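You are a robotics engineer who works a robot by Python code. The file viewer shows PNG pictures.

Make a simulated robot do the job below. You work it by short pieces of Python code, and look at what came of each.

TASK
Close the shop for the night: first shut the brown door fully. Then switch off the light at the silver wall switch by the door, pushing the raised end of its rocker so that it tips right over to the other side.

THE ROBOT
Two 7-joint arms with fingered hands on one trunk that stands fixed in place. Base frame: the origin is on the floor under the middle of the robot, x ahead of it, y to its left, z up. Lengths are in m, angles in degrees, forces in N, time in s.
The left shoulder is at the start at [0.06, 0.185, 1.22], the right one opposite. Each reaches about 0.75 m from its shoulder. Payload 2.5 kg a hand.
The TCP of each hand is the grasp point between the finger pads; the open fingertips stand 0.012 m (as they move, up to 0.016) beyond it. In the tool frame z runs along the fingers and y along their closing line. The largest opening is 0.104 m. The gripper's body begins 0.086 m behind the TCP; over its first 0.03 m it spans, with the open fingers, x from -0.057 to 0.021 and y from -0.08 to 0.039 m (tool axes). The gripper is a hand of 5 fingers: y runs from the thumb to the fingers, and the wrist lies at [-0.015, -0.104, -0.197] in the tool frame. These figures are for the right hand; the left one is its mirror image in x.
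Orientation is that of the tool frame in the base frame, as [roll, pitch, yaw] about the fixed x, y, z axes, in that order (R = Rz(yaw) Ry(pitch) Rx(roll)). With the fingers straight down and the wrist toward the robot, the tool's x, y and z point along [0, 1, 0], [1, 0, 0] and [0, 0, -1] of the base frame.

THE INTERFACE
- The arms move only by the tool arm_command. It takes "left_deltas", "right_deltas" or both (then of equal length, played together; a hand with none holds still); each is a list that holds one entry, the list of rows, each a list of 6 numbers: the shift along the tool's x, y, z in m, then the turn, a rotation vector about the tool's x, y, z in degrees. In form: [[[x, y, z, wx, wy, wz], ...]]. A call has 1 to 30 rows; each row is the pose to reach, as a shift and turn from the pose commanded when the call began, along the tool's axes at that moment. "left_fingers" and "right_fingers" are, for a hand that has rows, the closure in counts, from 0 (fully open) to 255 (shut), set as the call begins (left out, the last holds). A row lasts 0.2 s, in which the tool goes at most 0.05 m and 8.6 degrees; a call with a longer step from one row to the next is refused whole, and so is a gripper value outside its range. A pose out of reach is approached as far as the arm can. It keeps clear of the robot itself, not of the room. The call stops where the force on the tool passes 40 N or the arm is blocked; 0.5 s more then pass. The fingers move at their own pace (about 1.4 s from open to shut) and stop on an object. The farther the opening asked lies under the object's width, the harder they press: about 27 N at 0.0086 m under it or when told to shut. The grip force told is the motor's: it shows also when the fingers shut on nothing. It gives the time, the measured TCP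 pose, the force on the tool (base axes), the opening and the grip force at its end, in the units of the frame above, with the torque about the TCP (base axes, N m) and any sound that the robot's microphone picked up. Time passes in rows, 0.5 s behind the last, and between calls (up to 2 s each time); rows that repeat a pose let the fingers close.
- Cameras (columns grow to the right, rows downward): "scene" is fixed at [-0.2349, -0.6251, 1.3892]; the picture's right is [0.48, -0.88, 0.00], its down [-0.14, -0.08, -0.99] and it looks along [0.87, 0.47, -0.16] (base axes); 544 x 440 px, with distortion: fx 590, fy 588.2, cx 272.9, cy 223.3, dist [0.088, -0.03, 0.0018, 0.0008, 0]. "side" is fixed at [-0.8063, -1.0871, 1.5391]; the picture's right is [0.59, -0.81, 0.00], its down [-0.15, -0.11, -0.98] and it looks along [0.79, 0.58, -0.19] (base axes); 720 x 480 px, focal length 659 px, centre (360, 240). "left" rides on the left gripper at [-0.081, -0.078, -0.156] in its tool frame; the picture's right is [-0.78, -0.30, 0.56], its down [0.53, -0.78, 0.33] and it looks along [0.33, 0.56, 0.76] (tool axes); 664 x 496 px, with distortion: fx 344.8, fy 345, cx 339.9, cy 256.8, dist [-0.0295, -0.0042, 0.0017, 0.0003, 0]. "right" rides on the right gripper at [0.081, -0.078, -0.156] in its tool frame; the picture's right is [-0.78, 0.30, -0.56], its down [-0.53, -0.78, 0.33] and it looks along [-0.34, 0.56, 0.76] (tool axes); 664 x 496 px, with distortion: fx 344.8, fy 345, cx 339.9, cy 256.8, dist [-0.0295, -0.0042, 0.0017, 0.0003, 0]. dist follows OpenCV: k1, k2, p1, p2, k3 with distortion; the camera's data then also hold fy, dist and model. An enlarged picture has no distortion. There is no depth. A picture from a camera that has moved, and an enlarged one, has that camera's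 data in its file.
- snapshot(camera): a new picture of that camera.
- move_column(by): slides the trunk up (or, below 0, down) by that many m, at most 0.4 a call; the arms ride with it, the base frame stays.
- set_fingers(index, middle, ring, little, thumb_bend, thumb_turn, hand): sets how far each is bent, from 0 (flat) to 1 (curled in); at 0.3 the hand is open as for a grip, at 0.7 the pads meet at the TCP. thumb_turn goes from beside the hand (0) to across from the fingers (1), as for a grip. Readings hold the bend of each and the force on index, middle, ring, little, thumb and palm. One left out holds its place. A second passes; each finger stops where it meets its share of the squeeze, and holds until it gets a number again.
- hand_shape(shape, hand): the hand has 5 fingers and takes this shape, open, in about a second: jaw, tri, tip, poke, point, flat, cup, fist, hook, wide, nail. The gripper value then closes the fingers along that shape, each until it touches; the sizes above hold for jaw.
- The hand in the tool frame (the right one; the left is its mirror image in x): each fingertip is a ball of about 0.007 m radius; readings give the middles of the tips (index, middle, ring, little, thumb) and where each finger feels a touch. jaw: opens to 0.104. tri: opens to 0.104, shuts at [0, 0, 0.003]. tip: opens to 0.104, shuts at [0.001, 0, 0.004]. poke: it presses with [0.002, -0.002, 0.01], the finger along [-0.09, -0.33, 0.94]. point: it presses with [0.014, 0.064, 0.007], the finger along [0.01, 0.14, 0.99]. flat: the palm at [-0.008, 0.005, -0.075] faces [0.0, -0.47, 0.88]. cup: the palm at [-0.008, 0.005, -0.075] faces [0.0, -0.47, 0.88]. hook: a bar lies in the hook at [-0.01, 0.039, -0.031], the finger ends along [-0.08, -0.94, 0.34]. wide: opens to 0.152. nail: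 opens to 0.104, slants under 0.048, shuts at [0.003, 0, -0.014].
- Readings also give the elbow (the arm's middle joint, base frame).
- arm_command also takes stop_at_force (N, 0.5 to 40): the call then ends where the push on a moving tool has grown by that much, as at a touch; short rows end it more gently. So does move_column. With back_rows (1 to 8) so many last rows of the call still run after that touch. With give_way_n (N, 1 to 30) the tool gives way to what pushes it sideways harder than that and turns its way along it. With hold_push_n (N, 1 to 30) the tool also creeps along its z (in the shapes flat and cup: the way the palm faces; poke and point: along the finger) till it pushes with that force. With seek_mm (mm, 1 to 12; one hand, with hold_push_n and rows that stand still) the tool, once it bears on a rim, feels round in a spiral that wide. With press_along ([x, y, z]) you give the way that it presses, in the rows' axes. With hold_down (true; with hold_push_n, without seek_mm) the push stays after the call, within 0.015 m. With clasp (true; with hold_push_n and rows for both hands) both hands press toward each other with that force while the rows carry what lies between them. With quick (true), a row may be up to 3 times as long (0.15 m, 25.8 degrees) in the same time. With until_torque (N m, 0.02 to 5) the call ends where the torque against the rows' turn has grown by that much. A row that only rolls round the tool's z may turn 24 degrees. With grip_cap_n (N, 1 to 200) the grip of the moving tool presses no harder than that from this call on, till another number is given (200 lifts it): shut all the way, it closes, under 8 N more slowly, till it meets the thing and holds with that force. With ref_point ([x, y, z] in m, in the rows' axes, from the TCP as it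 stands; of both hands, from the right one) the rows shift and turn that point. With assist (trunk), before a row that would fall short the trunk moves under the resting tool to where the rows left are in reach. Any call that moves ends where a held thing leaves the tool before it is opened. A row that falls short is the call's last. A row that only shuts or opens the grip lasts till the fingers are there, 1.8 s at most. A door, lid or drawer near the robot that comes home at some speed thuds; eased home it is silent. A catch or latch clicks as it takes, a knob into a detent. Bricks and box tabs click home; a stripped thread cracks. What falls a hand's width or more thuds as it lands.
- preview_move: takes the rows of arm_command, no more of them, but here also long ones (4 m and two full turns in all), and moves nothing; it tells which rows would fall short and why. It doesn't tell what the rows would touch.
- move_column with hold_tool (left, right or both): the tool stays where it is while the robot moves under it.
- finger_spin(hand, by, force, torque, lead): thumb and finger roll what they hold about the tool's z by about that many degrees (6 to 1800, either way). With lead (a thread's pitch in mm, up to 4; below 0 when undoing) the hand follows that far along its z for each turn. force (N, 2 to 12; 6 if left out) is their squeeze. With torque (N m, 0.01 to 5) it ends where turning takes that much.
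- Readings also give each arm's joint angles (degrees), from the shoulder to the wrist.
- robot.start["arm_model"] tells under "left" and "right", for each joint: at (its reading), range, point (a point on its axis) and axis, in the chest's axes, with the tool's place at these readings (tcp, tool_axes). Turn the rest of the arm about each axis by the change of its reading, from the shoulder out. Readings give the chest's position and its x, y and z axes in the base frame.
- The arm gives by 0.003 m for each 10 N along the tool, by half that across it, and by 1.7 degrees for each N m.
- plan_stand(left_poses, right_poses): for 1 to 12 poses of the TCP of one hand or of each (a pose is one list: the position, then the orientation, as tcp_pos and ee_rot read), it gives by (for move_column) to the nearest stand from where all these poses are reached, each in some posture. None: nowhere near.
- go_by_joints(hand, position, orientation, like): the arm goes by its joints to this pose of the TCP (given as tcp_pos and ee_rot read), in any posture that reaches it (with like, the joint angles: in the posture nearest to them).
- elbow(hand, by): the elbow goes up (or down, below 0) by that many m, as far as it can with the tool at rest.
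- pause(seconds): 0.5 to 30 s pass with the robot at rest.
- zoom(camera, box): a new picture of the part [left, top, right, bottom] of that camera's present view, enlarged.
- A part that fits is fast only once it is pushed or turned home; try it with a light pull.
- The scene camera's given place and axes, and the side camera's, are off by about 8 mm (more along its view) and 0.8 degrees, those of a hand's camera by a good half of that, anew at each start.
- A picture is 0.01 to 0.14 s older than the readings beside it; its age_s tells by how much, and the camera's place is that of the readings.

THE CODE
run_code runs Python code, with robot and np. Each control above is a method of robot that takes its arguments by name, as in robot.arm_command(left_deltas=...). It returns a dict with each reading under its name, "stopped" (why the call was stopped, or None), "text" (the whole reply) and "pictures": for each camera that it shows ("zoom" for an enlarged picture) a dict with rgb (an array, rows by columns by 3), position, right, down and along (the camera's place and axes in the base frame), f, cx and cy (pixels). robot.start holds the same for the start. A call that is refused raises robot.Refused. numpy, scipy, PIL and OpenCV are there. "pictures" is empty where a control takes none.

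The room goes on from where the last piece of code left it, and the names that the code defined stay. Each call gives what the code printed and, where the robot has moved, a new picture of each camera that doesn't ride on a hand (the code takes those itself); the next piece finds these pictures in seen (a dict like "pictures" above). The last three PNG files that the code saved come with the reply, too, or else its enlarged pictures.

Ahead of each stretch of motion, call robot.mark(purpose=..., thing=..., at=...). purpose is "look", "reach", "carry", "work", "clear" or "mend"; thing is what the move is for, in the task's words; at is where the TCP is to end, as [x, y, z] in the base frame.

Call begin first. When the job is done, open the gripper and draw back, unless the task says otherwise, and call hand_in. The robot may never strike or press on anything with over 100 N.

Request:
begin()

```text
The code runs in /workdir/runs/start0.
time_s: 0.0
left_tcp_pos: [0.3209, 0.0392, 1.3075]
left_ee_rot: [-179.9, 0.0, 90.0]
left_force: [0.4, -0.7, -0.1]
left_torque: [0.05, 0.02, 0.03]
left_finger_gap: 0.1035
left_gripper_force: 0.1
left_shape: jaw
left_bend: [0.3, 0.3, 0.3, 0.3, 0.3, 0.97]
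left_finger forces: [0.0, 0.1, 0.1, 0.0, 0.1, 0.0]
left_fingertips: [[-0.0062, 0.0582, 0.0039], [0.0111, 0.0576, 0.0034], [0.0284, 0.0593, 0.0006], [0.0434, 0.0568, -0.0196], [0.0006, -0.059, 0.0022]]
left_joint angles: [136.2, 26.8, -71.3, 105.5, -75.3, 109.4, -97.4]
left_elbow: [0.2291, 0.2901, 1.402]
right_tcp_pos: [0.2985, -0.2857, 1.3624]
right_ee_rot: [-179.9, 0.0, 90.0]
right_force: [0.1, -0.2, -0.5]
right_torque: [-0.03, 0.04, -0.01]
right_finger_gap: 0.1037
right_gripper_force: 0.0
right_shape: jaw
right_bend: [0.3, 0.3, 0.3, 0.3, 0.3, 0.97]
right_finger forces: [0.0, 0.0, 0.1, 0.1, 0.0, 0.0]
right_fingertips: [[0.0064, 0.0576, 0.0029], [-0.0114, 0.0589, 0.0034], [-0.0284, 0.0587, -0.0006], [-0.0429, 0.0575, -0.0186], [0.0004, -0.0587, 0.0017]]
right_joint angles: [19.1, 129.4, 31.5, 95.6, 127.8, -93.6, 24.0]
right_elbow: [0.0177, -0.3862, 1.3932]
trunk travel left (down, up): [-0.775, 0.075]
chest position: [0.0027, -0.0005, 1.2188]
chest axes: [[1.0, -0.0002, -0.0021], [0.0002, 1.0, 0.0011], [0.0021, -0.0011, 1.0]]
at 0 s; pictures: scene, side
```

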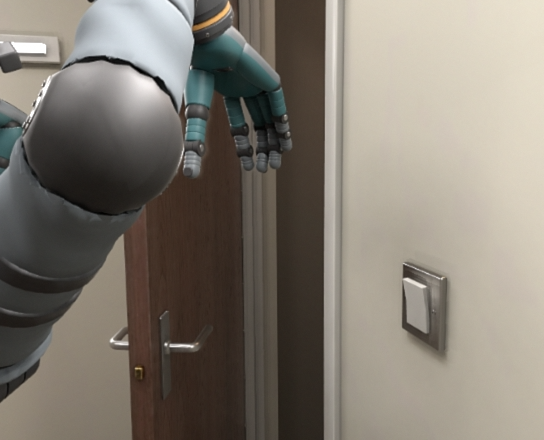

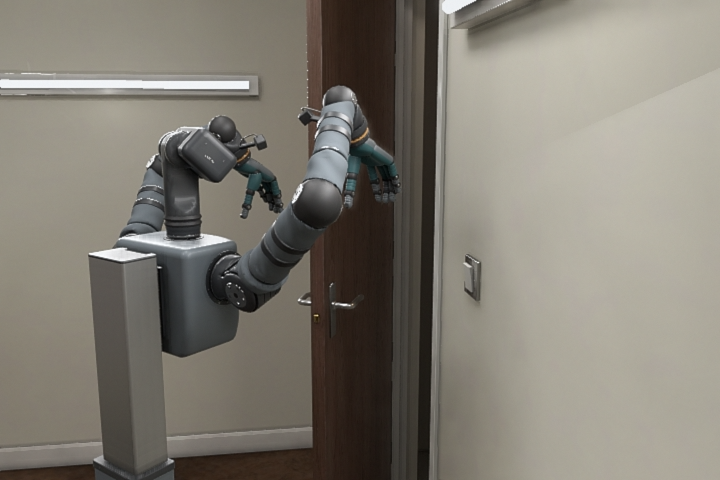

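```python
from PIL import Image
import json
print(robot.start.keys())
for k,v in robot.start['pictures'].items():
    print(k,{a:b for a,b in v.items() if a!='rgb'})
print(robot.start['arm_model'])
def save(p,name,sc=1):
    im=Image.fromarray(np.asarray(p['rgb']).astype(np.uint8))
    if sc!=1: im=im.resize((int(im.width*sc),int(im.height*sc)),Image.LANCZOS)
    im.save(name)
L0=robot.snapshot(camera='left'); R0=robot.snapshot(camera='right')
print(L0.keys())
for r,n in ((L0,'left'),(R0,'right')):
    p=r['pictures'][n]; print({a:b for a,b in p.items() if a!='rgb'}); save(p,n+'0.png',1.5)
```

```text
dict_keys(['stopped', 'text', 'time_s', 'left_tcp_pos', 'left_ee_rot', 'left_force', 'left_torque', 'left_finger_gap', 'left_gripper_force', 'left_shape', 'left_bend', 'left_finger forces', 'left_fingertips', 'left_joint angles', 'left_elbow', 'right_tcp_pos', 'right_ee_rot', 'right_force', 'right_torque', 'right_finger_gap', 'right_gripper_force', 'right_shape', 'right_bend', 'right_finger forces', 'right_fingertips', 'right_joint angles', 'right_elbow', 'trunk travel left (down, up)', 'chest position', 'chest axes', 'pictures', 'arm_model'])
scene {'position': array([-0.2349, -0.6251,  1.3892]), 'right': array([ 0.4787, -0.878 ,  0.    ]), 'down': array([-0.1396, -0.0761, -0.9873]), 'along': array([ 0.8668,  0.4726, -0.159 ]), 'f': 590.0, 'cx': 272.9, 'cy': 223.3, 'fy': 588.2, 'dist': array([ 0.088 , -0.03  ,  0.0018,  0.0008,  0.    ]), 'model': 'radial', 'age_s': 0.082}
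right {'position': array([ 0.2201, -0.2041,  1.5186]), 'right': array([ 0.2961, -0.7764,  0.5564]), 'down': array([-0.7777, -0.5341, -0.3316]), 'along': array([ 0.5545, -0.3345, -0.762 ]), 'f': 344.8, 'cx': 339.9, 'cy': 256.8, 'fy': 345.0, 'dist': array([-0.0295, -0.0042,  0.0017,  0.0003,  0.    ]), 'model': 'radial', 'age_s': 0.08}
left {'position': array([ 0.2441, -0.0427,  1.4644]), 'right': array([-0.296 , -0.7761, -0.5568]), 'down': array([-0.7776,  0.5344, -0.3314]), 'along': array([ 0.5547,  0.3349, -0.7617]), 'f': 344.8, 'cx': 339.9, 'cy': 256.8, 'fy': 345.0, 'dist': array([-0.0295, -0.0042,  0.0017,  0.0003,  0.    ]), 'model': 'radial', 'age_s': 0.096}
side {'position': array([-0.8063, -1.0871,  1.5391]), 'right': array([ 0.5883, -0.8086,  0.    ]), 'down': array([-0.1546, -0.1125, -0.9816]), 'along': array([ 0.7937,  0.5774, -0.1912]), 'f': 659.4, 'cx': 360.0, 'cy': 240.0, 'age_s': 0.077}
{'left': {'at': [136.19, 26.85, -71.33, 105.54, -75.29, 109.36, -97.37], 'range': [[-66.0, 170.0], [-23.0, 147.0], [-147.0, 147.0], [2.0, 144.0], [-164.0, 164.0], [-115.0, 115.0], [-172.0, 172.0]], 'point': [[0.0575, 0.1262, -0.0001], [0.0575, 0.1864, -0.0001], [0.1074, 0.223, 0.0521], [0.2251, 0.2916, 0.1846], [0.2289, 0.2195, 0.2275], [0.211, 0.0574, 0.2864], [0.2442, 0.0573, 0.2425]], 'axis': [[0.0, -1.0, 0.0011], [-0.7231, 0.0008, 0.6907], [-0.6163, -0.4523, -0.6447], [0.7849, -0.2862, -0.5495], [0.1034, 0.935, -0.3393], [0.7902, 0.13, 0.5989], [-0.6042, 0.0015, 0.7969]], 'slides': [False, False, False, False, False, False, False], 'tcp': [0.316, 0.042, 0.0895], 'tool_axes': [[-0.0005, 1.0, -0.0022], [1.0, 0.0005, 0.0029], [0.0029, -0.0022, -1.0]]}, 'right': {'at': [19.11, 129.37, 31.53, 95.57, 127.83, -93.61, 23.96], 'range': [[-66.0, 170.0], [-23.0, 147.0], [-147.0, 147.0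], [2.0, 144.0], [-164.0, 164.0], [-115.0, 115.0], [-172.0, 172.0]], 'point': [[0.0575, -0.1234, 0.0002], [0.0575, -0.1836, 0.0003], [0.0405, -0.2462, 0.0489], [0.0145, -0.3856, 0.1755], [0.0678, -0.3672, 0.2377], [0.1873, -0.2968, 0.3419], [0.2205, -0.2969, 0.2981]], 'axis': [[0.0, -1.0, 0.0011], [-0.9442, -0.0004, -0.3294], [-0.2089, -0.7724, 0.5998], [-0.7108, 0.5412, 0.4494], [0.6888, 0.4058, 0.6008], [0.3232, -0.9136, 0.2466], [0.6043, -0.0013, -0.7967]], 'slides': [False, False, False, False, False, False, False], 'tcp': [0.2923, -0.2821, 0.1449], 'tool_axes': [[0.0004, 1.0, -0.0013], [1.0, -0.0004, 0.0032], [0.0032, -0.0013, -1.0]]}}
dict_keys(['stopped', 'text', 'taken', 'pictures'])
{'position': array([ 0.2441, -0.0427,  1.4644]), 'right': array([-0.296 , -0.7761, -0.5568]), 'down': array([-0.7776,  0.5344, -0.3314]), 'along': array([ 0.5547,  0.3349, -0.7617]), 'f': 344.8, 'cx': 339.9, 'cy': 256.8, 'fy': 345.0, 'dist': array([-0.0295, -0.0042,  0.0017,  0.0003,  0.    ]), 'model': 'radial', 'age_s': 0.096}
{'position': array([ 0.2201, -0.2041,  1.5186]), 'right': array([ 0.2961, -0.7764,  0.5564]), 'down': array([-0.7777, -0.5341, -0.3316]), 'along': array([ 0.5545, -0.3345, -0.762 ]), 'f': 344.8, 'cx': 339.9, 'cy': 256.8, 'fy': 345.0, 'dist': array([-0.0295, -0.0042,  0.0017,  0.0003,  0.    ]), 'model': 'radial', 'age_s': 0.08}
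at 0 s; pictures: left0.png, right0.png
```

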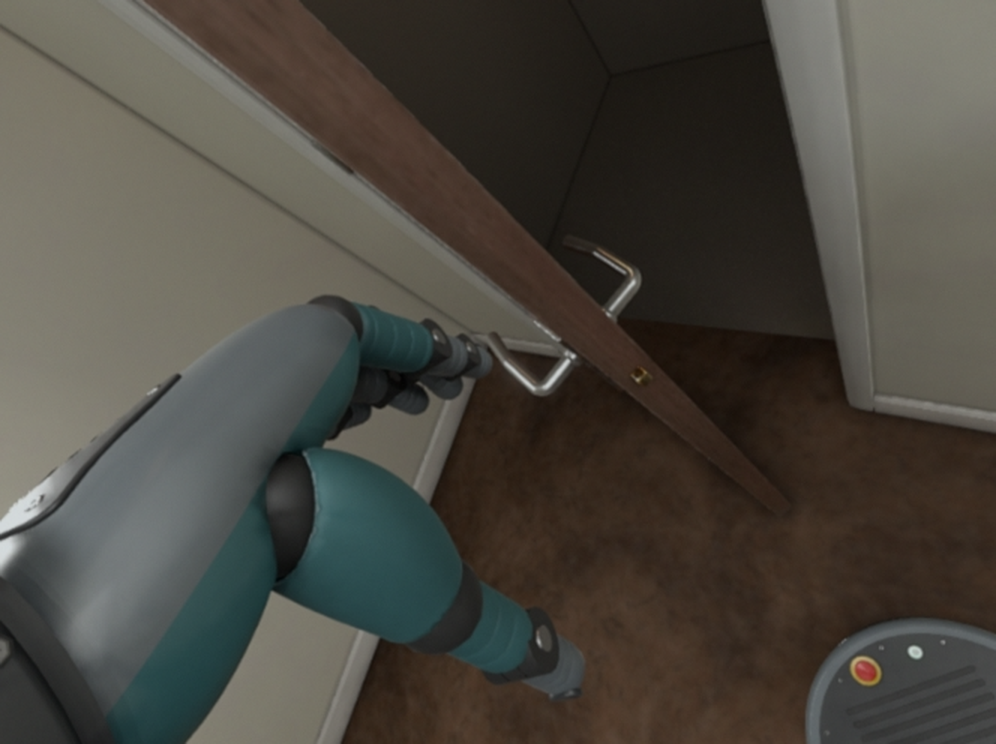

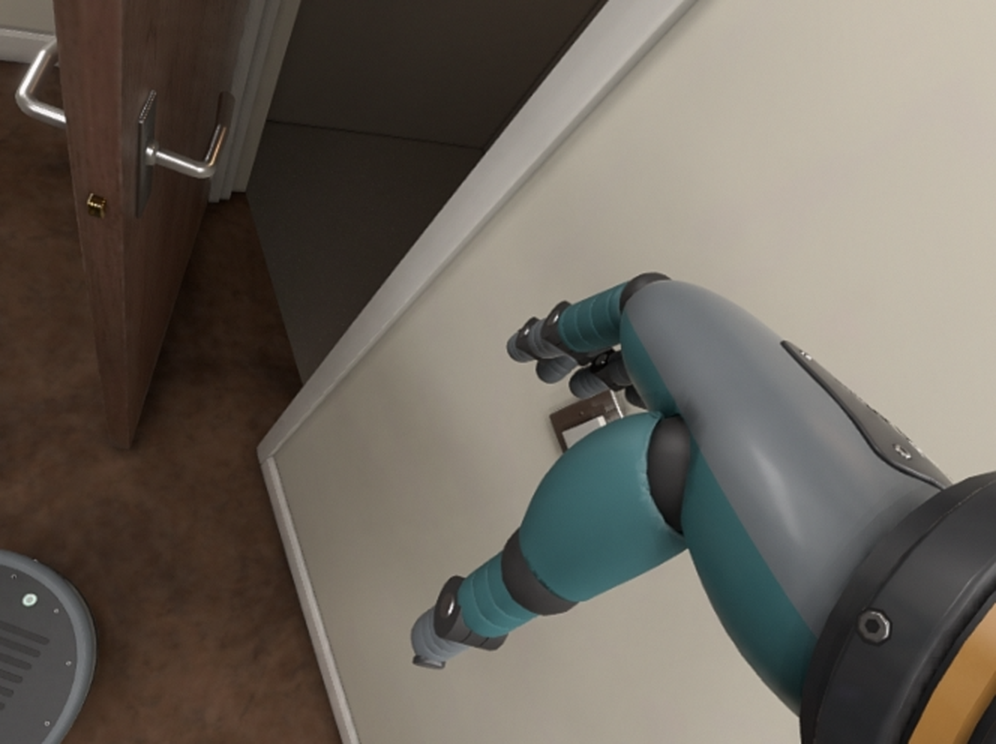

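```python
Z={}
def zoom(cam,box,name):
    r=robot.zoom(camera=cam,box=box); p=r['pictures']['zoom']; Z[name]=p; save(p,name+'.png')
    print(name,p['rgb'].shape,{a:b for a,b in p.items() if a!='rgb'})
    return p
zoom('scene',[370,240,490,370],'z_sw')
zoom('scene',[90,280,240,420],'z_h')
zoom('side',[440,240,510,315],'z_sw2')
```

```text
z_sw (442, 544, 3) {'position': array([-0.2349, -0.6251,  1.3892]), 'right': array([ 0.4787, -0.878 ,  0.    ]), 'down': array([-0.1396, -0.0761, -0.9873]), 'along': array([ 0.8668,  0.4726, -0.159 ]), 'f': 2013.7, 'cx': -258.3, 'cy': -56.2, 'age_s': 0.082}
z_h (442, 544, 3) {'position': array([-0.2349, -0.6251,  1.3892]), 'right': array([ 0.4787, -0.878 ,  0.    ]), 'down': array([-0.1396, -0.0761, -0.9873]), 'along': array([ 0.8668,  0.4726, -0.159 ]), 'f': 1876.4, 'cx': 612.1, 'cy': -179.0, 'age_s': 0.082}
z_sw2 (480, 720, 3) {'position': array([-0.8063, -1.0871,  1.5391]), 'right': array([ 0.5883, -0.8086,  0.    ]), 'down': array([-0.1546, -0.1125, -0.9816]), 'along': array([ 0.7937,  0.5774, -0.1912]), 'f': 4220.1, 'cx': -376.0, 'cy': 0.0, 'age_s': 0.077}
at 0 s; pictures: z_sw.png, z_h.png, z_sw2.png
```

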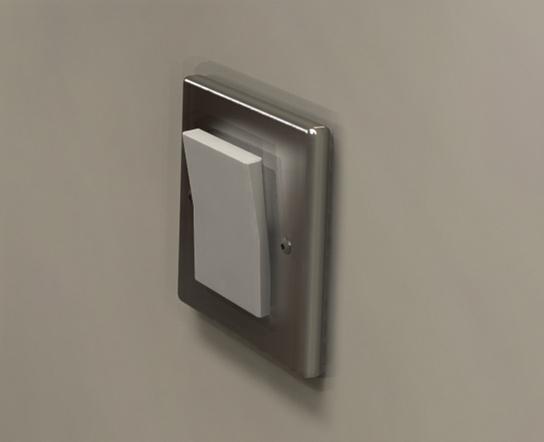

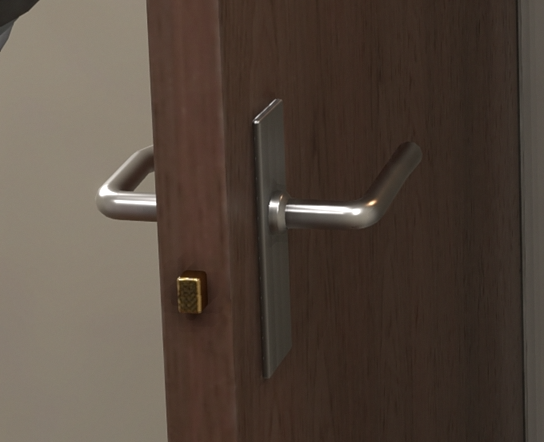

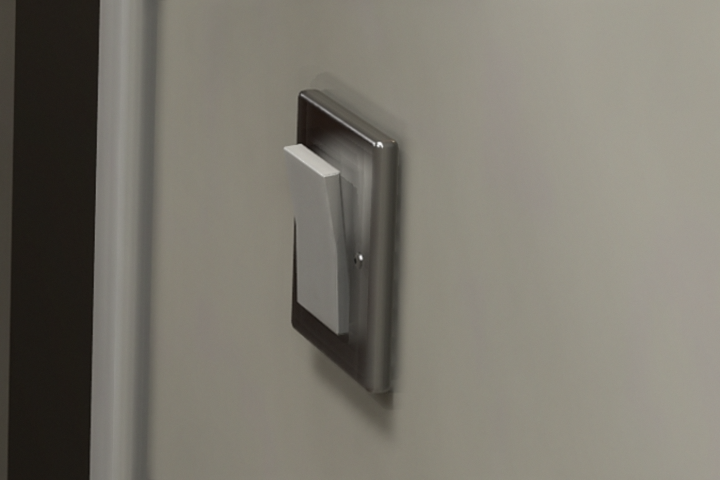

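```python
zoom('left',[300,130,460,280],'zl_h')
zoom('right',[0,0,200,170],'zr_h')
zoom('side',[280,260,400,360],'zs_h')
```

```text
zl_h (498, 664, 3) {'position': array([ 0.2441, -0.0427,  1.4644]), 'right': array([-0.296 , -0.7761, -0.5568]), 'down': array([-0.7776,  0.5344, -0.3314]), 'along': array([ 0.5547,  0.3349, -0.7617]), 'f': 1135.2, 'cx': 198.5, 'cy': 421.5, 'age_s': 0.096}
zr_h (498, 664, 3) {'position': array([ 0.2201, -0.2041,  1.5186]), 'right': array([ 0.2961, -0.7764,  0.5564]), 'down': array([-0.7777, -0.5341, -0.3316]), 'along': array([ 0.5545, -0.3345, -0.762 ]), 'f': 908.1, 'cx': 977.1, 'cy': 728.5, 'age_s': 0.08}
zs_h (480, 720, 3) {'position': array([-0.8063, -1.0871,  1.5391]), 'right': array([ 0.5883, -0.8086,  0.    ]), 'down': array([-0.1546, -0.1125, -0.9816]), 'along': array([ 0.7937,  0.5774, -0.1912]), 'f': 3165.1, 'cx': 456.0, 'cy': -96.0, 'age_s': 0.077}
at 0 s; pictures: zl_h.png, zr_h.png, zs_h.png
```

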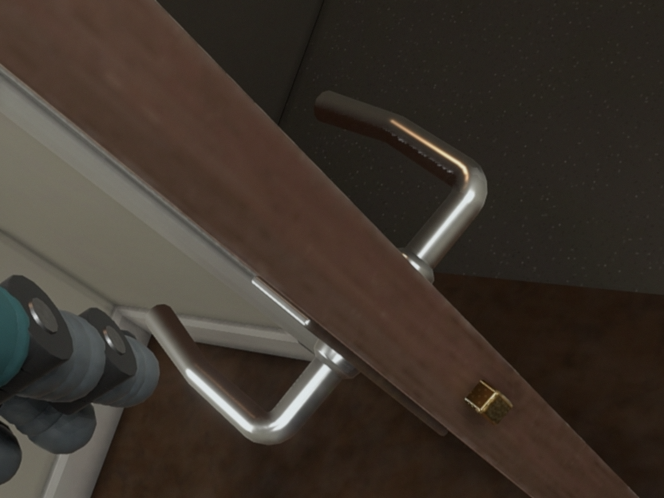

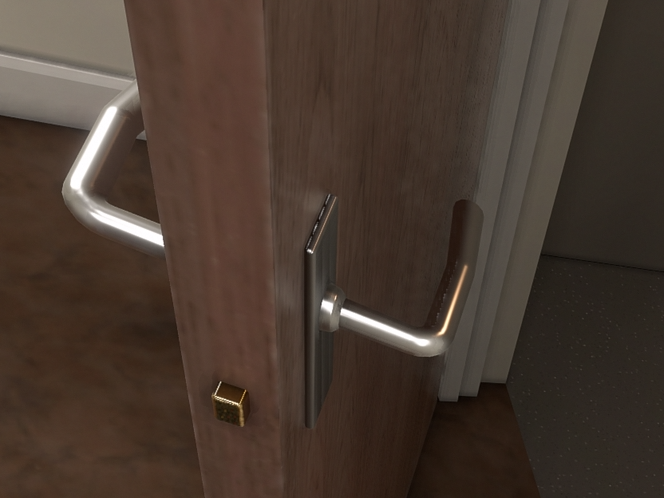

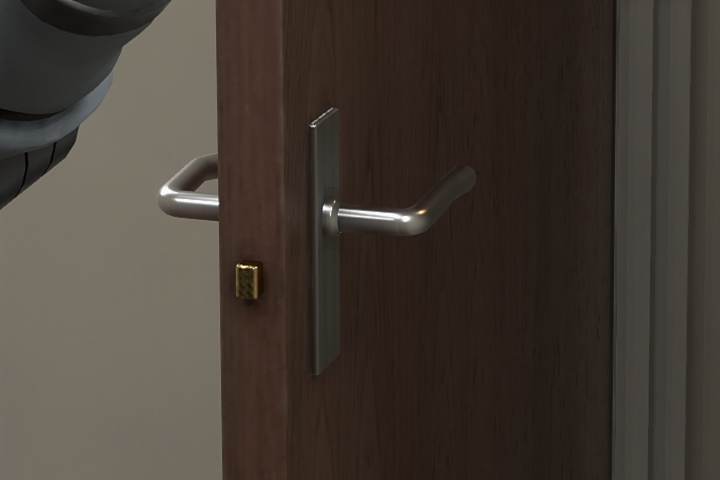

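```python
import cv2
def ray(p,u,v):
    if 'dist' in p and p.get('dist') is not None:
        K=np.array([[p['f'],0,p['cx']],[0,p.get('fy',p['f']),p['cy']],[0,0,1]])
        x,y=cv2.undistortPoints(np.array([[[u,v]]],float),K,np.array(p['dist']))[0,0]
    else:
        x=(u-p['cx'])/p['f']; y=(v-p['cy'])/p['f']
    d=x*np.array(p['right'])+y*np.array(p['down'])+np.array(p['along'])
    return np.array(p['position']),d/np.linalg.norm(d)
def tri(*obs):
    A=np.zeros((3,3));b=np.zeros(3);rs=[]
    for p,u,v in obs:
        o,d=ray(p,u,v);M=np.eye(3)-np.outer(d,d);A+=M;b+=M@o;rs.append((o,d))
    X=np.linalg.solve(A,b)
    return X.round(4),[round(float(np.linalg.norm(np.cross(X-o,d))),4) for o,d in rs]
def onz(p,u,v,z=0):
    o,d=ray(p,u,v);return (o+d*(z-o[2])/d[2]).round(4)
def proj(p,X):
    q=np.array(X)-p['position'];x=q@p['right']/(q@p['along']);y=q@p['down']/(q@p['along'])
    if p.get('dist') is not None:
        k1,k2,p1,p2,k3=p['dist'];r2=x*x+y*y;s=1+k1*r2+k2*r2*r2
        x,y=x*s+2*p1*x*y+p2*(r2+2*x*x),y*s+p1*(r2+2*y*y)+2*p2*x*y
    return np.array([p['cx']+p['f']*x,p['cy']+p.get('fy',p['f'])*y])
l0=L0['pictures']['left'];r0=R0['pictures']['right'];sc0=robot.start['pictures']['scene'];sd0=robot.start['pictures']['side']
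print('latch',tri((Z['zl_h'],497,408),(Z['zr_h'],228,412),(Z['zs_h'],246,282),(Z['z_h'],188,295)))
print('out elbow',tri((Z['zl_h'],472,180),(Z['zr_h'],432,343),(Z['zs_h'],412,222),(Z['z_h'],365,214)))
print('out tip',tri((Z['zl_h'],322,105),(Z['zr_h'],467,210),(Z['zs_h'],465,177),(Z['z_h'],410,153)))
print('out rose',tri((Z['zl_h'],418,264),(Z['zr_h'],335,311),(Z['zs_h'],334,217),(Z['z_h'],281,213)))
print('in elbow',tri((Z['zl_h'],266,428),(Z['zr_h'],80,197),(Z['zs_h'],172,201),(Z['z_h'],111,201)))
print('in tip z', onz(Z['zl_h'],160,312,1.0))
print('door bottom L',onz(l0,780/1.5,517/1.5),onz(l0,793/1.5,507/1.5))
print('door bottom R',onz(r0,112/1.5,447/1.5),onz(r0,131/1.5,449/1.5),onz(r0,207/1.5,203/1.5))
print('jamb L',[onz(l0,u/1.5,v/1.5) for u,v in [(850,405),(873,410),(994,430),(834,340),(625,320),(560,358),(478,340),(470,390),(350,720)]])
print('jamb R',[onz(r0,u/1.5,v/1.5) for u,v in [(258,455),(262,470),(340,740),(302,385),(246,192),(230,199),(215,202),(0,60),(50,67)]])
print('switch')
print(tri((Z['z_sw'],183,132),(Z['z_sw2'],284,148)))
print(tri((Z['z_sw'],249,164),(Z['z_sw2'],325,177)))
print(tri((Z['z_sw'],261,317),(Z['z_sw2'],338,334)))
print(tri((Z['z_sw'],286,246),(Z['z_sw2'],358,260)))
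```

```text
latch (array([0.502 , 0.0266, 0.9835]), [0.0032, 0.0071, 0.013, 0.0111])
out elbow (array([ 0.6026, -0.0181,  1.0032]), [0.0064, 0.0072, 0.0106, 0.0115])
out tip (array([0.7134, 0.0272, 0.9971]), [0.0059, 0.0087, 0.013, 0.0112])
out rose (array([0.5807, 0.0241, 1.0037]), [0.0053, 0.0074, 0.0121, 0.0121])
in elbow (array([0.5535, 0.1299, 1.0012]), [0.0029, 0.01, 0.0155, 0.0111])
in tip z [0.662  0.1596 1.    ]
door bottom L [0.4999 0.038  0.    ] [ 0.5076 -0.0013  0.    ]
door bottom R [0.4995 0.0542 0.    ] [0.515  0.0182 0.    ] [1.2444 0.2942 0.    ]
jamb L [array([ 0.6633, -0.2499,  0.    ]), array([ 0.6262, -0.2833,  0.    ]), array([ 0.4655, -0.4478,  0.    ]), array([ 0.8325, -0.3197,  0.    ]), array([1.2624, 0.1207, 0.    ]), array([1.284, 0.382, 0.   ]), array([1.5879, 0.6618, 0.    ]), array([1.401 , 0.7681, 0.    ]), array([0.4949, 1.6486, 0.    ])]
jamb R [array([ 0.6473, -0.2403, -0.    ]), array([ 0.6166, -0.2705,  0.    ]), array([ 0.1093, -0.7798, -0.    ]), array([ 0.8903, -0.2356,  0.    ]), array([1.3643, 0.2399, 0.    ]), array([ 1.3056,  0.2576, -0.    ]), array([1.2641, 0.2809, 0.    ]), array([1.2557, 0.928 , 0.    ]), array([ 1.3331,  0.845 , -0.    ])]
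switch
(array([ 0.5316, -0.4071,  1.1922]), [0.0038, 0.0038])
(array([ 0.4895, -0.4444,  1.1946]), [0.0041, 0.0041])
(array([ 0.4817, -0.4541,  1.1406]), [0.0053, 0.0053])
(array([ 0.4809, -0.4617,  1.1687]), [0.0048, 0.0048])
at 0 s; pictures: none, as the robot has not moved
```

```python
zoom('left',[400,225,455,275],'zl_latch')
zoom('right',[35,110,95,165],'zr_latch')
zoom('right',[110,60,230,170],'zr_hinge')
```

```text
zl_latch (498, 664, 3) {'position': array([ 0.2441, -0.0427,  1.4644]), 'right': array([-0.296 , -0.7761, -0.5568]), 'down': array([-0.7776,  0.5344, -0.3314]), 'along': array([ 0.5547,  0.3349, -0.7617]), 'f': 3425.8, 'cx': -540.5, 'cy': 317.1, 'age_s': 0.096}
zr_latch (498, 664, 3) {'position': array([ 0.2201, -0.2041,  1.5186]), 'right': array([ 0.2961, -0.7764,  0.5564]), 'down': array([-0.7777, -0.5341, -0.3316]), 'along': array([ 0.5545, -0.3345, -0.762 ]), 'f': 2908.3, 'cx': 2722.6, 'cy': 1290.8, 'age_s': 0.08}
zr_hinge (498, 664, 3) {'position': array([ 0.2201, -0.2041,  1.5186]), 'right': array([ 0.2961, -0.7764,  0.5564]), 'down': array([-0.7777, -0.5341, -0.3316]), 'along': array([ 0.5545, -0.3345, -0.762 ]), 'f': 1483.3, 'cx': 1079.5, 'cy': 873.9, 'age_s': 0.08}
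at 0 s; pictures: zl_latch.png, zr_latch.png, zr_hinge.png
```

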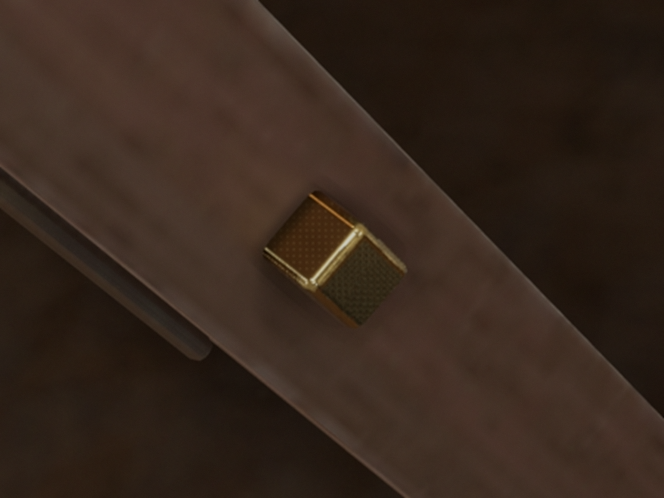

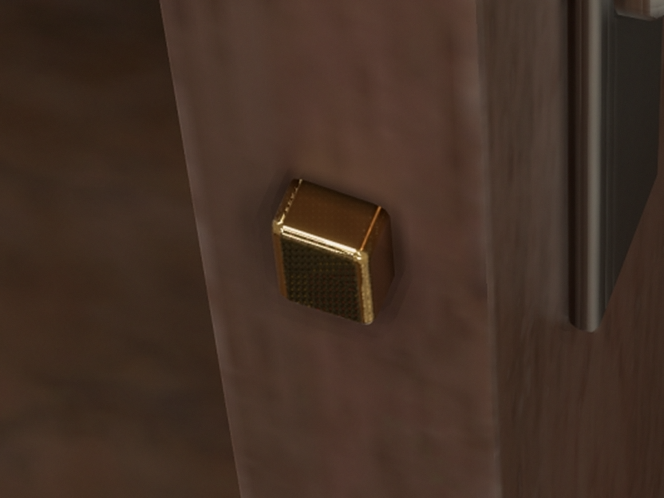

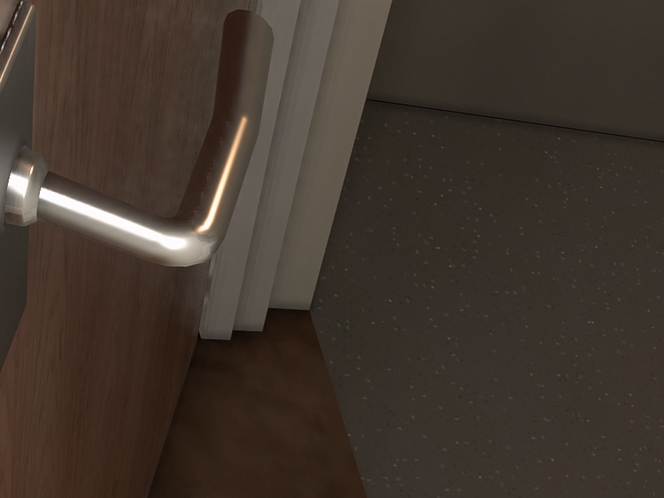

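```python
zoom('left',[490,150,660,310],'zl_jamb')
zoom('left',[170,60,400,260],'zl_hinge')
zoom('side',[260,0,520,480],'zs_door')
```

```text
zl_jamb (498, 664, 3) {'position': array([ 0.2441, -0.0427,  1.4644]), 'right': array([-0.296 , -0.7761, -0.5568]), 'down': array([-0.7776,  0.5344, -0.3314]), 'along': array([ 0.5547,  0.3349, -0.7617]), 'f': 1037.3, 'cx': -394.0, 'cy': 334.8, 'age_s': 0.096}
zl_hinge (498, 664, 3) {'position': array([ 0.2441, -0.0427,  1.4644]), 'right': array([-0.296 , -0.7761, -0.5568]), 'down': array([-0.7776,  0.5344, -0.3314]), 'along': array([ 0.5547,  0.3349, -0.7617]), 'f': 839.7, 'cx': 469.2, 'cy': 490.1, 'age_s': 0.096}
zs_door (480, 720, 3) {'position': array([-0.8063, -1.0871,  1.5391]), 'right': array([ 0.5883, -0.8086,  0.    ]), 'down': array([-0.1546, -0.1125, -0.9816]), 'along': array([ 0.7937,  0.5774, -0.1912]), 'f': 659.4, 'cx': 360.0, 'cy': 240.0, 'age_s': 0.077}
at 0 s; pictures: zl_jamb.png, zl_hinge.png, zs_door.png
```

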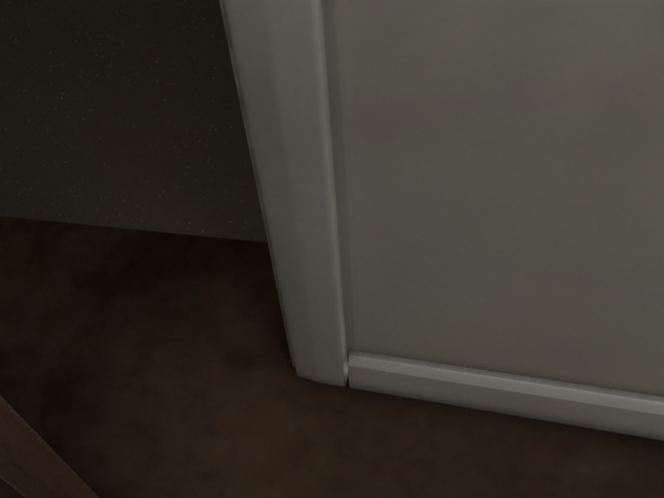

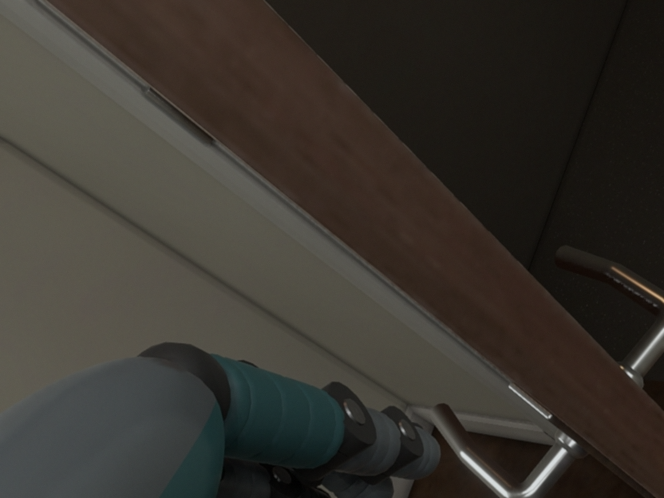

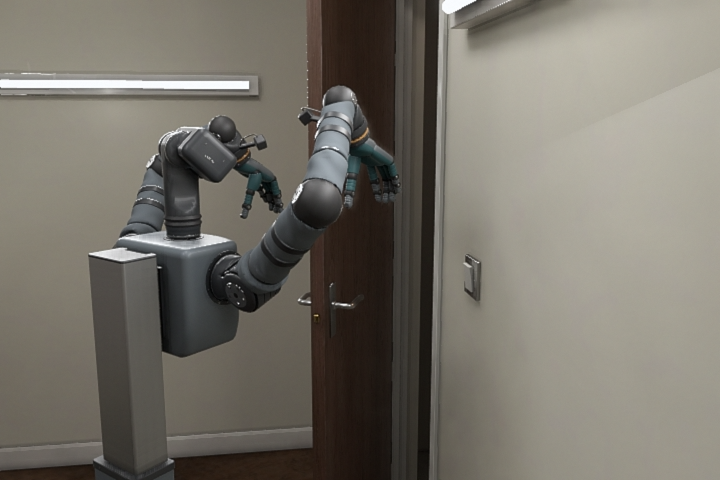

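```python
from scipy.spatial.transform import Rotation as Rot
def Rm(rpy): return Rot.from_euler('xyz',rpy,degrees=True).as_matrix()
S=robot.start
tipsR=np.array(S['right_tcp_pos'])+np.array(S['right_fingertips'])@Rm(S['right_ee_rot']).T
tipsL=np.array(S['left_tcp_pos'])+np.array(S['left_fingertips'])@Rm(S['left_ee_rot']).T
from PIL import ImageDraw
def overlay(p,pts,name,sc=1,r=3):
    im=Image.fromarray(np.asarray(p['rgb']).astype(np.uint8)); im=im.resize((int(im.width*sc),int(im.height*sc)),Image.LANCZOS); d=ImageDraw.Draw(im)
    for X in pts:
        u,v=proj(p,X)*sc; d.ellipse([u-r,v-r,u+r,v+r],outline=(255,0,0))
    im.save(name)
p=robot.zoom(camera='scene',box=[170,100,310,200])['pictures']['zoom'];Z['sc_t']=p;overlay(p,tipsR,'a.png');print([proj(p,X).round(1) for X in tipsR])
p=robot.zoom(camera='side',box=[325,160,415,220])['pictures']['zoom'];Z['sd_tR']=p;overlay(p,tipsR,'b.png');print([proj(p,X).round(1) for X in tipsR])
p=robot.zoom(camera='side',box=[220,170,310,230])['pictures']['zoom'];Z['sd_tL']=p;overlay(p,tipsL,'c.png');print([proj(p,X).round(1) for X in tipsL])
print([ (proj(r0,X)*1.5).round(1) for X in tipsR]);print([ (proj(l0,X)*1.5).round(1) for X in tipsL])
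```

```text
[array([329.8, 238.2]), array([384.5, 241. ]), array([435.6, 228.4]), array([478.9, 165.9]), array([116.4, 250.9])]
[array([393.6, 290.9]), array([450.9, 297.2]), array([503.4, 287.1]), array([547.3, 223.8]), array([149.2, 334.3])]
[array([446.8, 308. ]), array([404.6, 301.9]), array([367.8, 287.7]), array([325.9, 220.9]), array([153.3, 346.3])]
[array([533.3, 355.3]), array([564.1, 375.8]), array([597.8, 393.6]), array([650.1, 400.3]), array([448.5, 646.4])]
[array([488.7, 359.2]), array([458.5, 381.5]), array([425.1, 397.1]), array([368.9, 405.3]), array([572.2, 654.2])]
at 0 s; pictures: a.png, b.png, c.png
```

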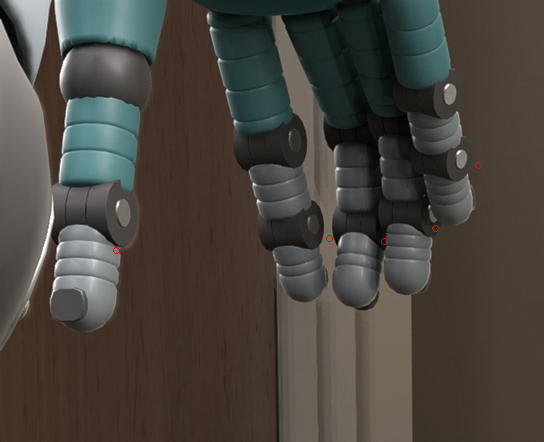

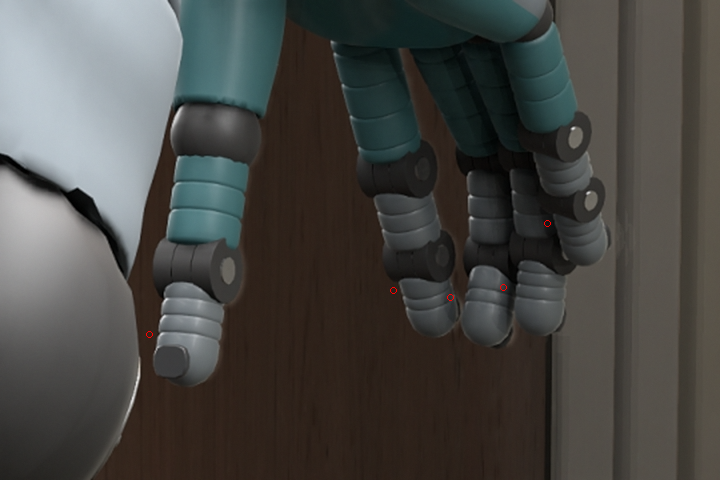

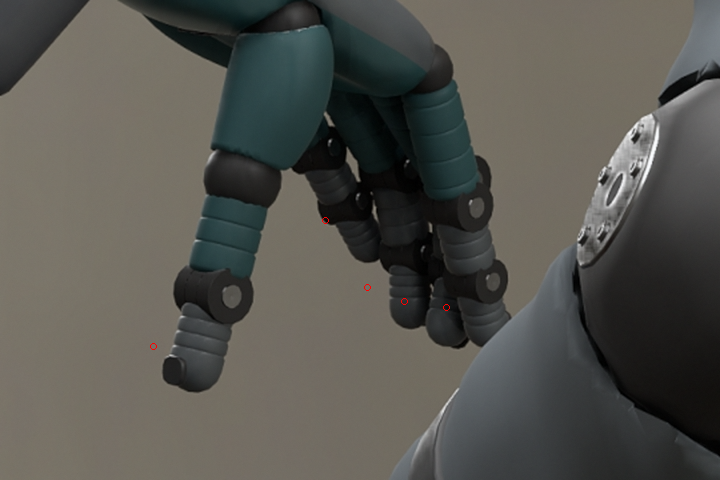

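```python
from scipy.optimize import least_squares
cams=['scene','side','left','right']
def corr(p,c):
    R=Rot.from_rotvec(c[3:]).as_matrix(); q=dict(p)
    q['position']=np.array(p['position'])+c[:3]
    for k in ('right','down','along'): q[k]=R@np.array(p[k])
    return q
known=[]
for i,uv in enumerate([(302,279),(356,285),(407,271),(451,203),(88,305)]): known.append((0,Z['sc_t'],uv,tipsR[i],.0012))
for i,uv in enumerate([(433,313),(488,322),(540,311),(585,243),(189,360)]): known.append((1,Z['sd_tR'],uv,tipsR[i],.0012))
for i,uv in enumerate([(487,326),(447,326),(409,308),(362,243),(196,368)]): known.append((1,Z['sd_tL'],uv,tipsL[i],.0012))
for i,uv in zip([0,1,2,4],[(522,347),(552,367),(585,383),(432,642)]): known.append((3,r0,(uv[0]/1.5,uv[1]/1.5),tipsR[i],.002))
for i,uv in zip([0,1,2,4],[(476,360),(447,384),(410,398),(562,672)]): known.append((2,l0,(uv[0]/1.5,uv[1]/1.5),tipsL[i],.002))
pts={
'latch':[(2,Z['zl_latch'],(360,277)),(3,Z['zr_latch'],(323,277)),(1,Z['zs_h'],(246,282)),(0,Z['z_h'],(188,295))],
'oel':[(2,Z['zl_h'],(470,182)),(3,Z['zr_h'],(430,341)),(1,Z['zs_h'],(412,222)),(0,Z['z_h'],(365,214))],
'otip':[(2,Z['zl_h'],(326,105)),(3,Z['zr_h'],(467,213)),(1,Z['zs_h'],(464,178)),(0,Z['z_h'],(409,155))],
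'iel':[(2,Z['zl_h'],(266,427)),(3,Z['zr_h'],(81,197)),(1,Z['zs_h'],(173,201)),(0,Z['z_h'],(112,201))],
'ptop':[(3,Z['zr_h'],(311,249)),(1,Z['zs_h'],(316,126)),(0,Z['z_h'],(260,121))],
'ptop2':[(3,Z['zr_h'],(335,196)),(1,Z['zs_h'],(337,109)),(0,Z['z_h'],(281,100))],
'pbot':[(3,Z['zr_h'],(312,427)),(1,Z['zs_h'],(318,374)),(0,Z['z_h'],(269,378))],
's1':[(0,Z['z_sw'],(183,132)),(1,Z['z_sw2'],(284,148))],
's2':[(0,Z['z_sw'],(249,164)),(1,Z['z_sw2'],(325,177))],
's3':[(0,Z['z_sw'],(261,317)),(1,Z['z_sw2'],(338,334))],
's4':[(0,Z['z_sw'],(196,279)),(1,Z['z_sw2'],(298,302))],
'screw':[(0,Z['z_sw'],(286,246)),(1,Z['z_sw2'],(358,260))],
'pl_far_top':[(0,Z['z_sw'],(185,79)),(1,Z['z_sw2'],(300,93)),(3,r0,(550/1.5,415/1.5))],
'jamb0':[(2,Z['zl_jamb'],(347,387)),(3,r0,(260/1.5,464/1.5))],
}
names=list(pts)
X0=np.concatenate([np.zeros(24)]+[tri(*[(p,)+uv for c,p,uv in pts[n]])[0] for n in names])
def perp(p,uv,X):
    o,d=ray(p,*uv); w=X-o; e=w-d*(w@d); return np.array([e@p['right'],e@p['down']])
def res(x):
    C=x[:24].reshape(4,6);P=x[24:].reshape(-1,3);r=[]
    for i in range(4):
        s=1 if i<2 else .55
        r+=list(C[i,:3]/(.006*s))+list(C[i,3:]/(np.radians(.6)*s))
    for c,p,uv,X,s in known: r+=list(perp(corr(p,C[c]),uv,X)/s)
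    for n,X in zip(names,P):
        s=.006 if n=='jamb0' else .001
        for c,p,uv in pts[n]: r+=list(perp(corr(p,C[c]),uv,X)/s)
    g=dict(zip(names,P))
    r+=[g['jamb0'][2]/.002,(g['ptop'][2]-g['ptop2'][2])/.0007,(g['s1'][2]-g['s2'][2])/.0004,(g['s3'][2]-g['s4'][2])/.0005,(g['oel'][2]-g['iel'][2])/.001]
    r+=list((g['ptop']-g['pbot'])[:2]/.001)
    return np.array(r)
sol=least_squares(res,X0);C=sol.x[:24].reshape(4,6);G=dict(zip(names,sol.x[24:].reshape(-1,3)))
print(sol.cost,np.abs(sol.fun).max());print(C[:,:3].round(4),np.degrees(C[:,3:]).round(2))
cov=np.linalg.inv(sol.jac.T@sol.jac);sd=np.sqrt(np.diag(cov))[24:].reshape(-1,3)
for n,s in zip(names,sd):print(n,G[n].round(4),s.round(4))
l0c=corr(l0,C[2]);r0c=corr(r0,C[3])
print('door bottom L',onz(l0c,780/1.5,517/1.5,.008),onz(l0c,793/1.5,507/1.5,.008))
print('door bottom R',onz(r0c,112/1.5,447/1.5,.008),onz(r0c,131/1.5,449/1.5,.008))
zh=corr(Z['zr_hinge'],C[3]);print('hinge side',[onz(zh,*uv) for uv in [(200,338),(231,339),(233,331),(264,331),(269,308),(310,309),(366,497)]],onz(zh,150,497,.008),onz(zh,198,330,.008))
zj=corr(Z['zl_jamb'],C[2]);print('jamb',[onz(zj,*uv) for uv in [(297,376),(347,387),(351,388),(663,439),(266,242),(0,216)]])
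print('skirt R',[onz(r0c,u/1.5,v/1.5) for u,v in [(258,455),(262,470),(340,740)]])
print('skirt L',[onz(l0c,u/1.5,v/1.5) for u,v in [(560,358),(500,349)]])
```

```text
517.0341621993724 17.94735752510426
[[ 0.0127  0.0101  0.0121]
 [ 0.0016  0.0126 -0.0019]
 [ 0.0021 -0.0016 -0.0055]
 [-0.0107  0.0002  0.0198]] [[ 1.18  0.95 -0.92]
 [ 0.64  0.21  0.02]
 [-0.38 -0.03  0.67]
 [-2.63 -0.77  1.29]]
latch [0.4892 0.0179 1.0026] [0.0022 0.0019 0.0018]
oel [ 0.5907 -0.0229  1.0196] [0.0026 0.0019 0.0019]
otip [0.6969 0.0195 1.0126] [0.0036 0.0024 0.0023]
iel [0.5371 0.1156 1.0208] [0.0025 0.0023 0.0019]
ptop [0.5504 0.0164 1.0785] [0.0026 0.0021 0.0017]
ptop2 [0.5887 0.0316 1.0781] [0.0029 0.0023 0.0017]
pbot [0.5494 0.0159 0.9309] [0.0026 0.0021 0.0022]
s1 [ 0.4587 -0.4282  1.2155] [0.0065 0.0028 0.0018]
s2 [ 0.4274 -0.4592  1.2155] [0.0063 0.0026 0.0018]
s3 [ 0.4324 -0.4628  1.1612] [0.0061 0.0026 0.0021]
s4 [ 0.462  -0.4327  1.1612] [0.0063 0.0027 0.0021]
screw [ 0.4275 -0.4718  1.1888] [0.0071 0.0028 0.0023]
pl_far_top [ 0.47   -0.4197  1.2251] [0.0018 0.0011 0.0011]
jamb0 [ 6.356e-01 -3.041e-01 -1.000e-04] [0.0067 0.0063 0.002 ]
door bottom L [0.4993 0.0289 0.008 ] [ 0.5075 -0.0098  0.008 ]
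door bottom R [ 0.5051 -0.0082  0.008 ] [ 0.5218 -0.0438  0.008 ]
hinge side [array([1.2582, 0.2511, 0.    ]), array([1.2808, 0.2315, 0.    ]), array([1.2908, 0.2359, 0.    ]), array([1.3153, 0.2165, 0.    ]), array([1.3444, 0.2298, 0.    ]), array([1.3774, 0.2027, 0.    ]), array([1.2172, 0.0325, 0.    ])] [1.0617 0.1721 0.008 ] [1.2595 0.2555 0.008 ]
jamb [array([ 0.6657, -0.2542,  0.    ]), array([ 0.6274, -0.2888,  0.    ]), array([ 0.6243, -0.2914,  0.    ]), array([ 0.4397, -0.4834,  0.    ]), array([ 0.8365, -0.3251,  0.    ]), array([ 1.0764, -0.0772,  0.    ])]
skirt R [array([ 0.6669, -0.3016,  0.    ]), array([ 0.6366, -0.333 ,  0.    ]), array([ 0.1301, -0.8709,  0.    ])]
skirt L [array([1.2763, 0.3805, 0.    ]), array([1.4687, 0.5848, 0.    ])]
at 0 s; pictures: none, as the robot has not moved
```

```python
del pts['pl_far_top']
def fit():
    global names,sol,C,G
    names=list(pts)
    X0=np.concatenate([np.zeros(24)]+[tri(*[(p,)+uv for c,p,uv in pts[n]])[0] for n in names])
    sol=least_squares(res,X0);C=sol.x[:24].reshape(4,6);G=dict(zip(names,sol.x[24:].reshape(-1,3)))
    print(sol.cost,np.abs(sol.fun).max());print(C[:,:3].round(4),np.degrees(C[:,3:]).round(2))
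    cov=np.linalg.inv(sol.jac.T@sol.jac);sd=np.sqrt(np.diag(cov))[24:].reshape(-1,3)
    for n,s in zip(names,sd):print(n,G[n].round(4),s.round(4))
fit()
p=zoom('right',[355,245,435,310],'zr_sw')
pc=corr(p,C[3])
for n in ['s1','s2','s3','s4']:print(n,proj(pc,G[n]))
```

```text
16.128627460701697 1.7655577357664864
[[ 0.0052 -0.0021  0.0088]
 [-0.002  -0.001   0.0014]
 [ 0.002  -0.0024 -0.0058]
 [-0.0003 -0.0043  0.0008]] [[ 0.51 -0.03 -0.34]
 [ 0.14 -0.15  0.4 ]
 [ 0.15  0.09 -0.09]
 [-0.37  0.06 -0.32]]
latch [0.4927 0.0189 0.9987] [0.0022 0.0019 0.0018]
oel [ 0.5905 -0.0247  1.0181] [0.0026 0.0019 0.0019]
otip [0.6924 0.0149 1.0146] [0.0035 0.0024 0.0023]
iel [0.5413 0.117  1.018 ] [0.0025 0.0024 0.0019]
ptop [0.5513 0.0151 1.0776] [0.0026 0.0021 0.0017]
ptop2 [0.5873 0.0285 1.0777] [0.0029 0.0024 0.0017]
pbot [0.5513 0.0151 0.9286] [0.0026 0.0022 0.0022]
s1 [ 0.4559 -0.4346  1.2205] [0.0075 0.0033 0.002 ]
s2 [ 0.4244 -0.4662  1.2205] [0.0073 0.0031 0.002 ]
s3 [ 0.4289 -0.4707  1.1665] [0.0072 0.003  0.0024]
s4 [ 0.4586 -0.4402  1.1665] [0.0074 0.0032 0.0024]
screw [ 0.424  -0.4794  1.1942] [0.008  0.0032 0.0025]
jamb0 [ 0.6238 -0.2766  0.    ] [0.0067 0.0064 0.002 ]
zr_sw (498, 664, 3) {'position': array([ 0.2201, -0.2041,  1.5186]), 'right': array([ 0.2961, -0.7764,  0.5564]), 'down': array([-0.7777, -0.5341, -0.3316]), 'along': array([ 0.5545, -0.3345, -0.762 ]), 'f': 2637.4, 'cx': -90.4, 'cy': 90.6, 'age_s': 0.08}
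s1 [373.38813148 295.42004038]
s2 [474.19866901 552.93823209]
s3 [278.39570459 601.10559744]
s4 [191.61032766 377.97800688]
at 0 s; pictures: zr_sw.png
```

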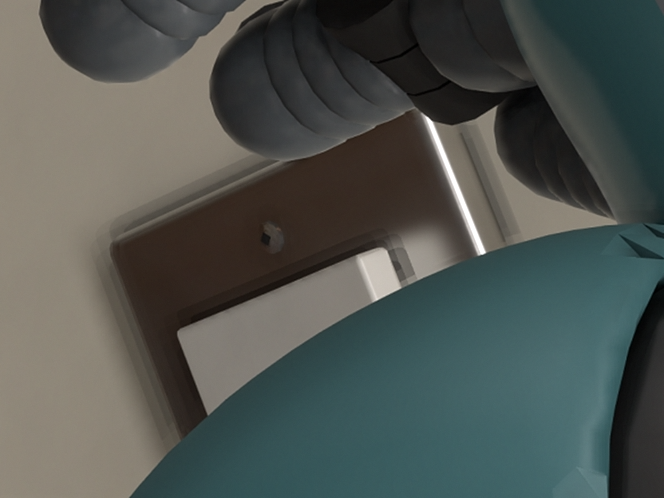

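```python
pts['s1'].append((3,Z['zr_sw'],(358,255)));pts['s4'].append((3,Z['zr_sw'],(178,331)))
fit()
l0c=corr(l0,C[2]);r0c=corr(r0,C[3])
print('door bottom L',onz(l0c,780/1.5,517/1.5,.008),onz(l0c,793/1.5,507/1.5,.008))
print('door bottom R',onz(r0c,112/1.5,447/1.5,.008),onz(r0c,131/1.5,449/1.5,.008))
zh=corr(Z['zr_hinge'],C[3]);print('hinge side',[onz(zh,*uv) for uv in [(200,338),(231,339),(233,331),(264,331),(269,308),(310,309),(366,497)]],onz(zh,150,497,.008),onz(zh,198,330,.008))
zj=corr(Z['zl_jamb'],C[2]);print('jamb',[onz(zj,*uv) for uv in [(297,376),(347,387),(351,388),(663,439),(266,242),(0,216)]])
print('skirt R',[onz(r0c,u/1.5,v/1.5) for u,v in [(258,455),(262,470),(340,740)]])
print('skirt L',[onz(l0c,u/1.5,v/1.5) for u,v in [(560,358),(500,349)]])
# vertical lines: intersect in plan
def vline(*obs):
    A=[];b=[]
    for c,p,uv in obs:
        o,d=ray(corr(p,C[c]),*uv);n=np.array([-d[1],d[0]]);n/=np.linalg.norm(n);A.append(n);b.append(n@o[:2])
    A=np.array(A);b=np.array(b);x=np.linalg.lstsq(A,b,rcond=None)[0];return x.round(4),(A@x-b).round(4)
print('edge in',vline((2,Z['zl_latch'],(215,345)),(3,Z['zr_latch'],(200,250)),(1,Z['zs_h'],(220,280)),(0,Z['z_h'],(161,290))))
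print('edge out',vline((2,Z['zl_latch'],(460,212)),(3,Z['zr_latch'],(490,250)),(1,Z['zs_h'],(286,280)),(0,Z['z_h'],(233,290))))
print('hinge knuckle',vline((2,Z['zl_hinge'],(180,115)),(3,Z['zr_hinge'],(203,300))))
print('jamb inner',vline((2,Z['zl_jamb'],(247,150)),(3,r0,(447/1.5,197/1.5)),(0,sc0,(324,250)),(1,Z['z_sw2'],(95,240))))
print('door hinge edge',vline((3,Z['zr_hinge'],(200,325)),(1,Z['zs_h'],(613,280)),(0,Z['z_h'],(523,290))))
```

```text
16.92676076807387 1.7599307891737621
[[ 0.0076 -0.0002  0.0096]
 [-0.003  -0.0019  0.0007]
 [ 0.002  -0.0024 -0.0058]
 [-0.0005 -0.0042  0.0011]] [[ 0.49  0.07 -0.36]
 [ 0.14 -0.19  0.41]
 [ 0.13  0.08 -0.1 ]
 [-0.4   0.06 -0.35]]
latch [0.4927 0.0187 0.999 ] [0.0022 0.0019 0.0018]
oel [ 0.5905 -0.0249  1.0182] [0.0026 0.0019 0.0019]
otip [0.6925 0.0148 1.0147] [0.0035 0.0023 0.0023]
iel [0.5414 0.1167 1.0181] [0.0025 0.0023 0.0019]
ptop [0.5513 0.0149 1.0777] [0.0026 0.0021 0.0017]
ptop2 [0.5873 0.0283 1.0778] [0.0029 0.0024 0.0017]
pbot [0.5513 0.0149 0.9289] [0.0026 0.0022 0.0022]
s1 [ 0.4625 -0.4316  1.2189] [0.0018 0.0011 0.0011]
s2 [ 0.4308 -0.4635  1.2189] [0.0039 0.0018 0.0012]
s3 [ 0.4364 -0.4676  1.1642] [0.0035 0.0017 0.0013]
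s4 [ 0.467  -0.4366  1.1641] [0.0019 0.0011 0.0013]
screw [ 0.4296 -0.4771  1.1927] [0.0065 0.0026 0.0022]
jamb0 [ 0.6239 -0.2774  0.    ] [0.0067 0.0063 0.002 ]
door bottom L [0.4976 0.0376 0.008 ] [ 0.5052 -0.0012  0.008 ]
door bottom R [0.4974 0.0363 0.008 ] [5.126e-01 5.000e-04 8.000e-03]
hinge side [array([1.2497, 0.2719, 0.    ]), array([1.2708, 0.2515, 0.    ]), array([1.2808, 0.2556, 0.    ]), array([1.3037, 0.2354, 0.    ]), array([1.3328, 0.2478, 0.    ]), array([1.3636, 0.2197, 0.    ]), array([1.1979, 0.0555, 0.    ])] [1.053  0.1989 0.008 ] [1.2512 0.2759 0.008 ]
jamb [array([ 0.6593, -0.2472,  0.    ]), array([ 0.6206, -0.2812,  0.    ]), array([ 0.6174, -0.2837,  0.    ]), array([ 0.4305, -0.4725,  0.    ]), array([ 0.8284, -0.3201,  0.    ]), array([ 1.072 , -0.0761,  0.    ])]
skirt R [array([ 0.6452, -0.2577,  0.    ]), array([ 0.6145, -0.2877,  0.    ]), array([ 0.1033, -0.796 ,  0.    ])]
skirt L [array([1.2803, 0.3792, 0.    ]), array([1.4768, 0.5817, 0.    ])]
edge in (array([0.4998, 0.044 ]), array([ 0.    ,  0.0006, -0.0003, -0.0003]))
edge out (array([0.5122, 0.0052]), array([-0.0001,  0.0006, -0.0006,  0.    ]))
hinge knuckle (array([1.6351, 0.4566]), array([-0., -0.]))
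jamb inner (array([ 0.6658, -0.2404]), array([ 0.0014, -0.0021,  0.0004,  0.0006]))
door hinge edge (array([1.2563, 0.2772]), array([-0.0001, -0.0002,  0.0002]))
at 0 s; pictures: none, as the robot has not moved
```

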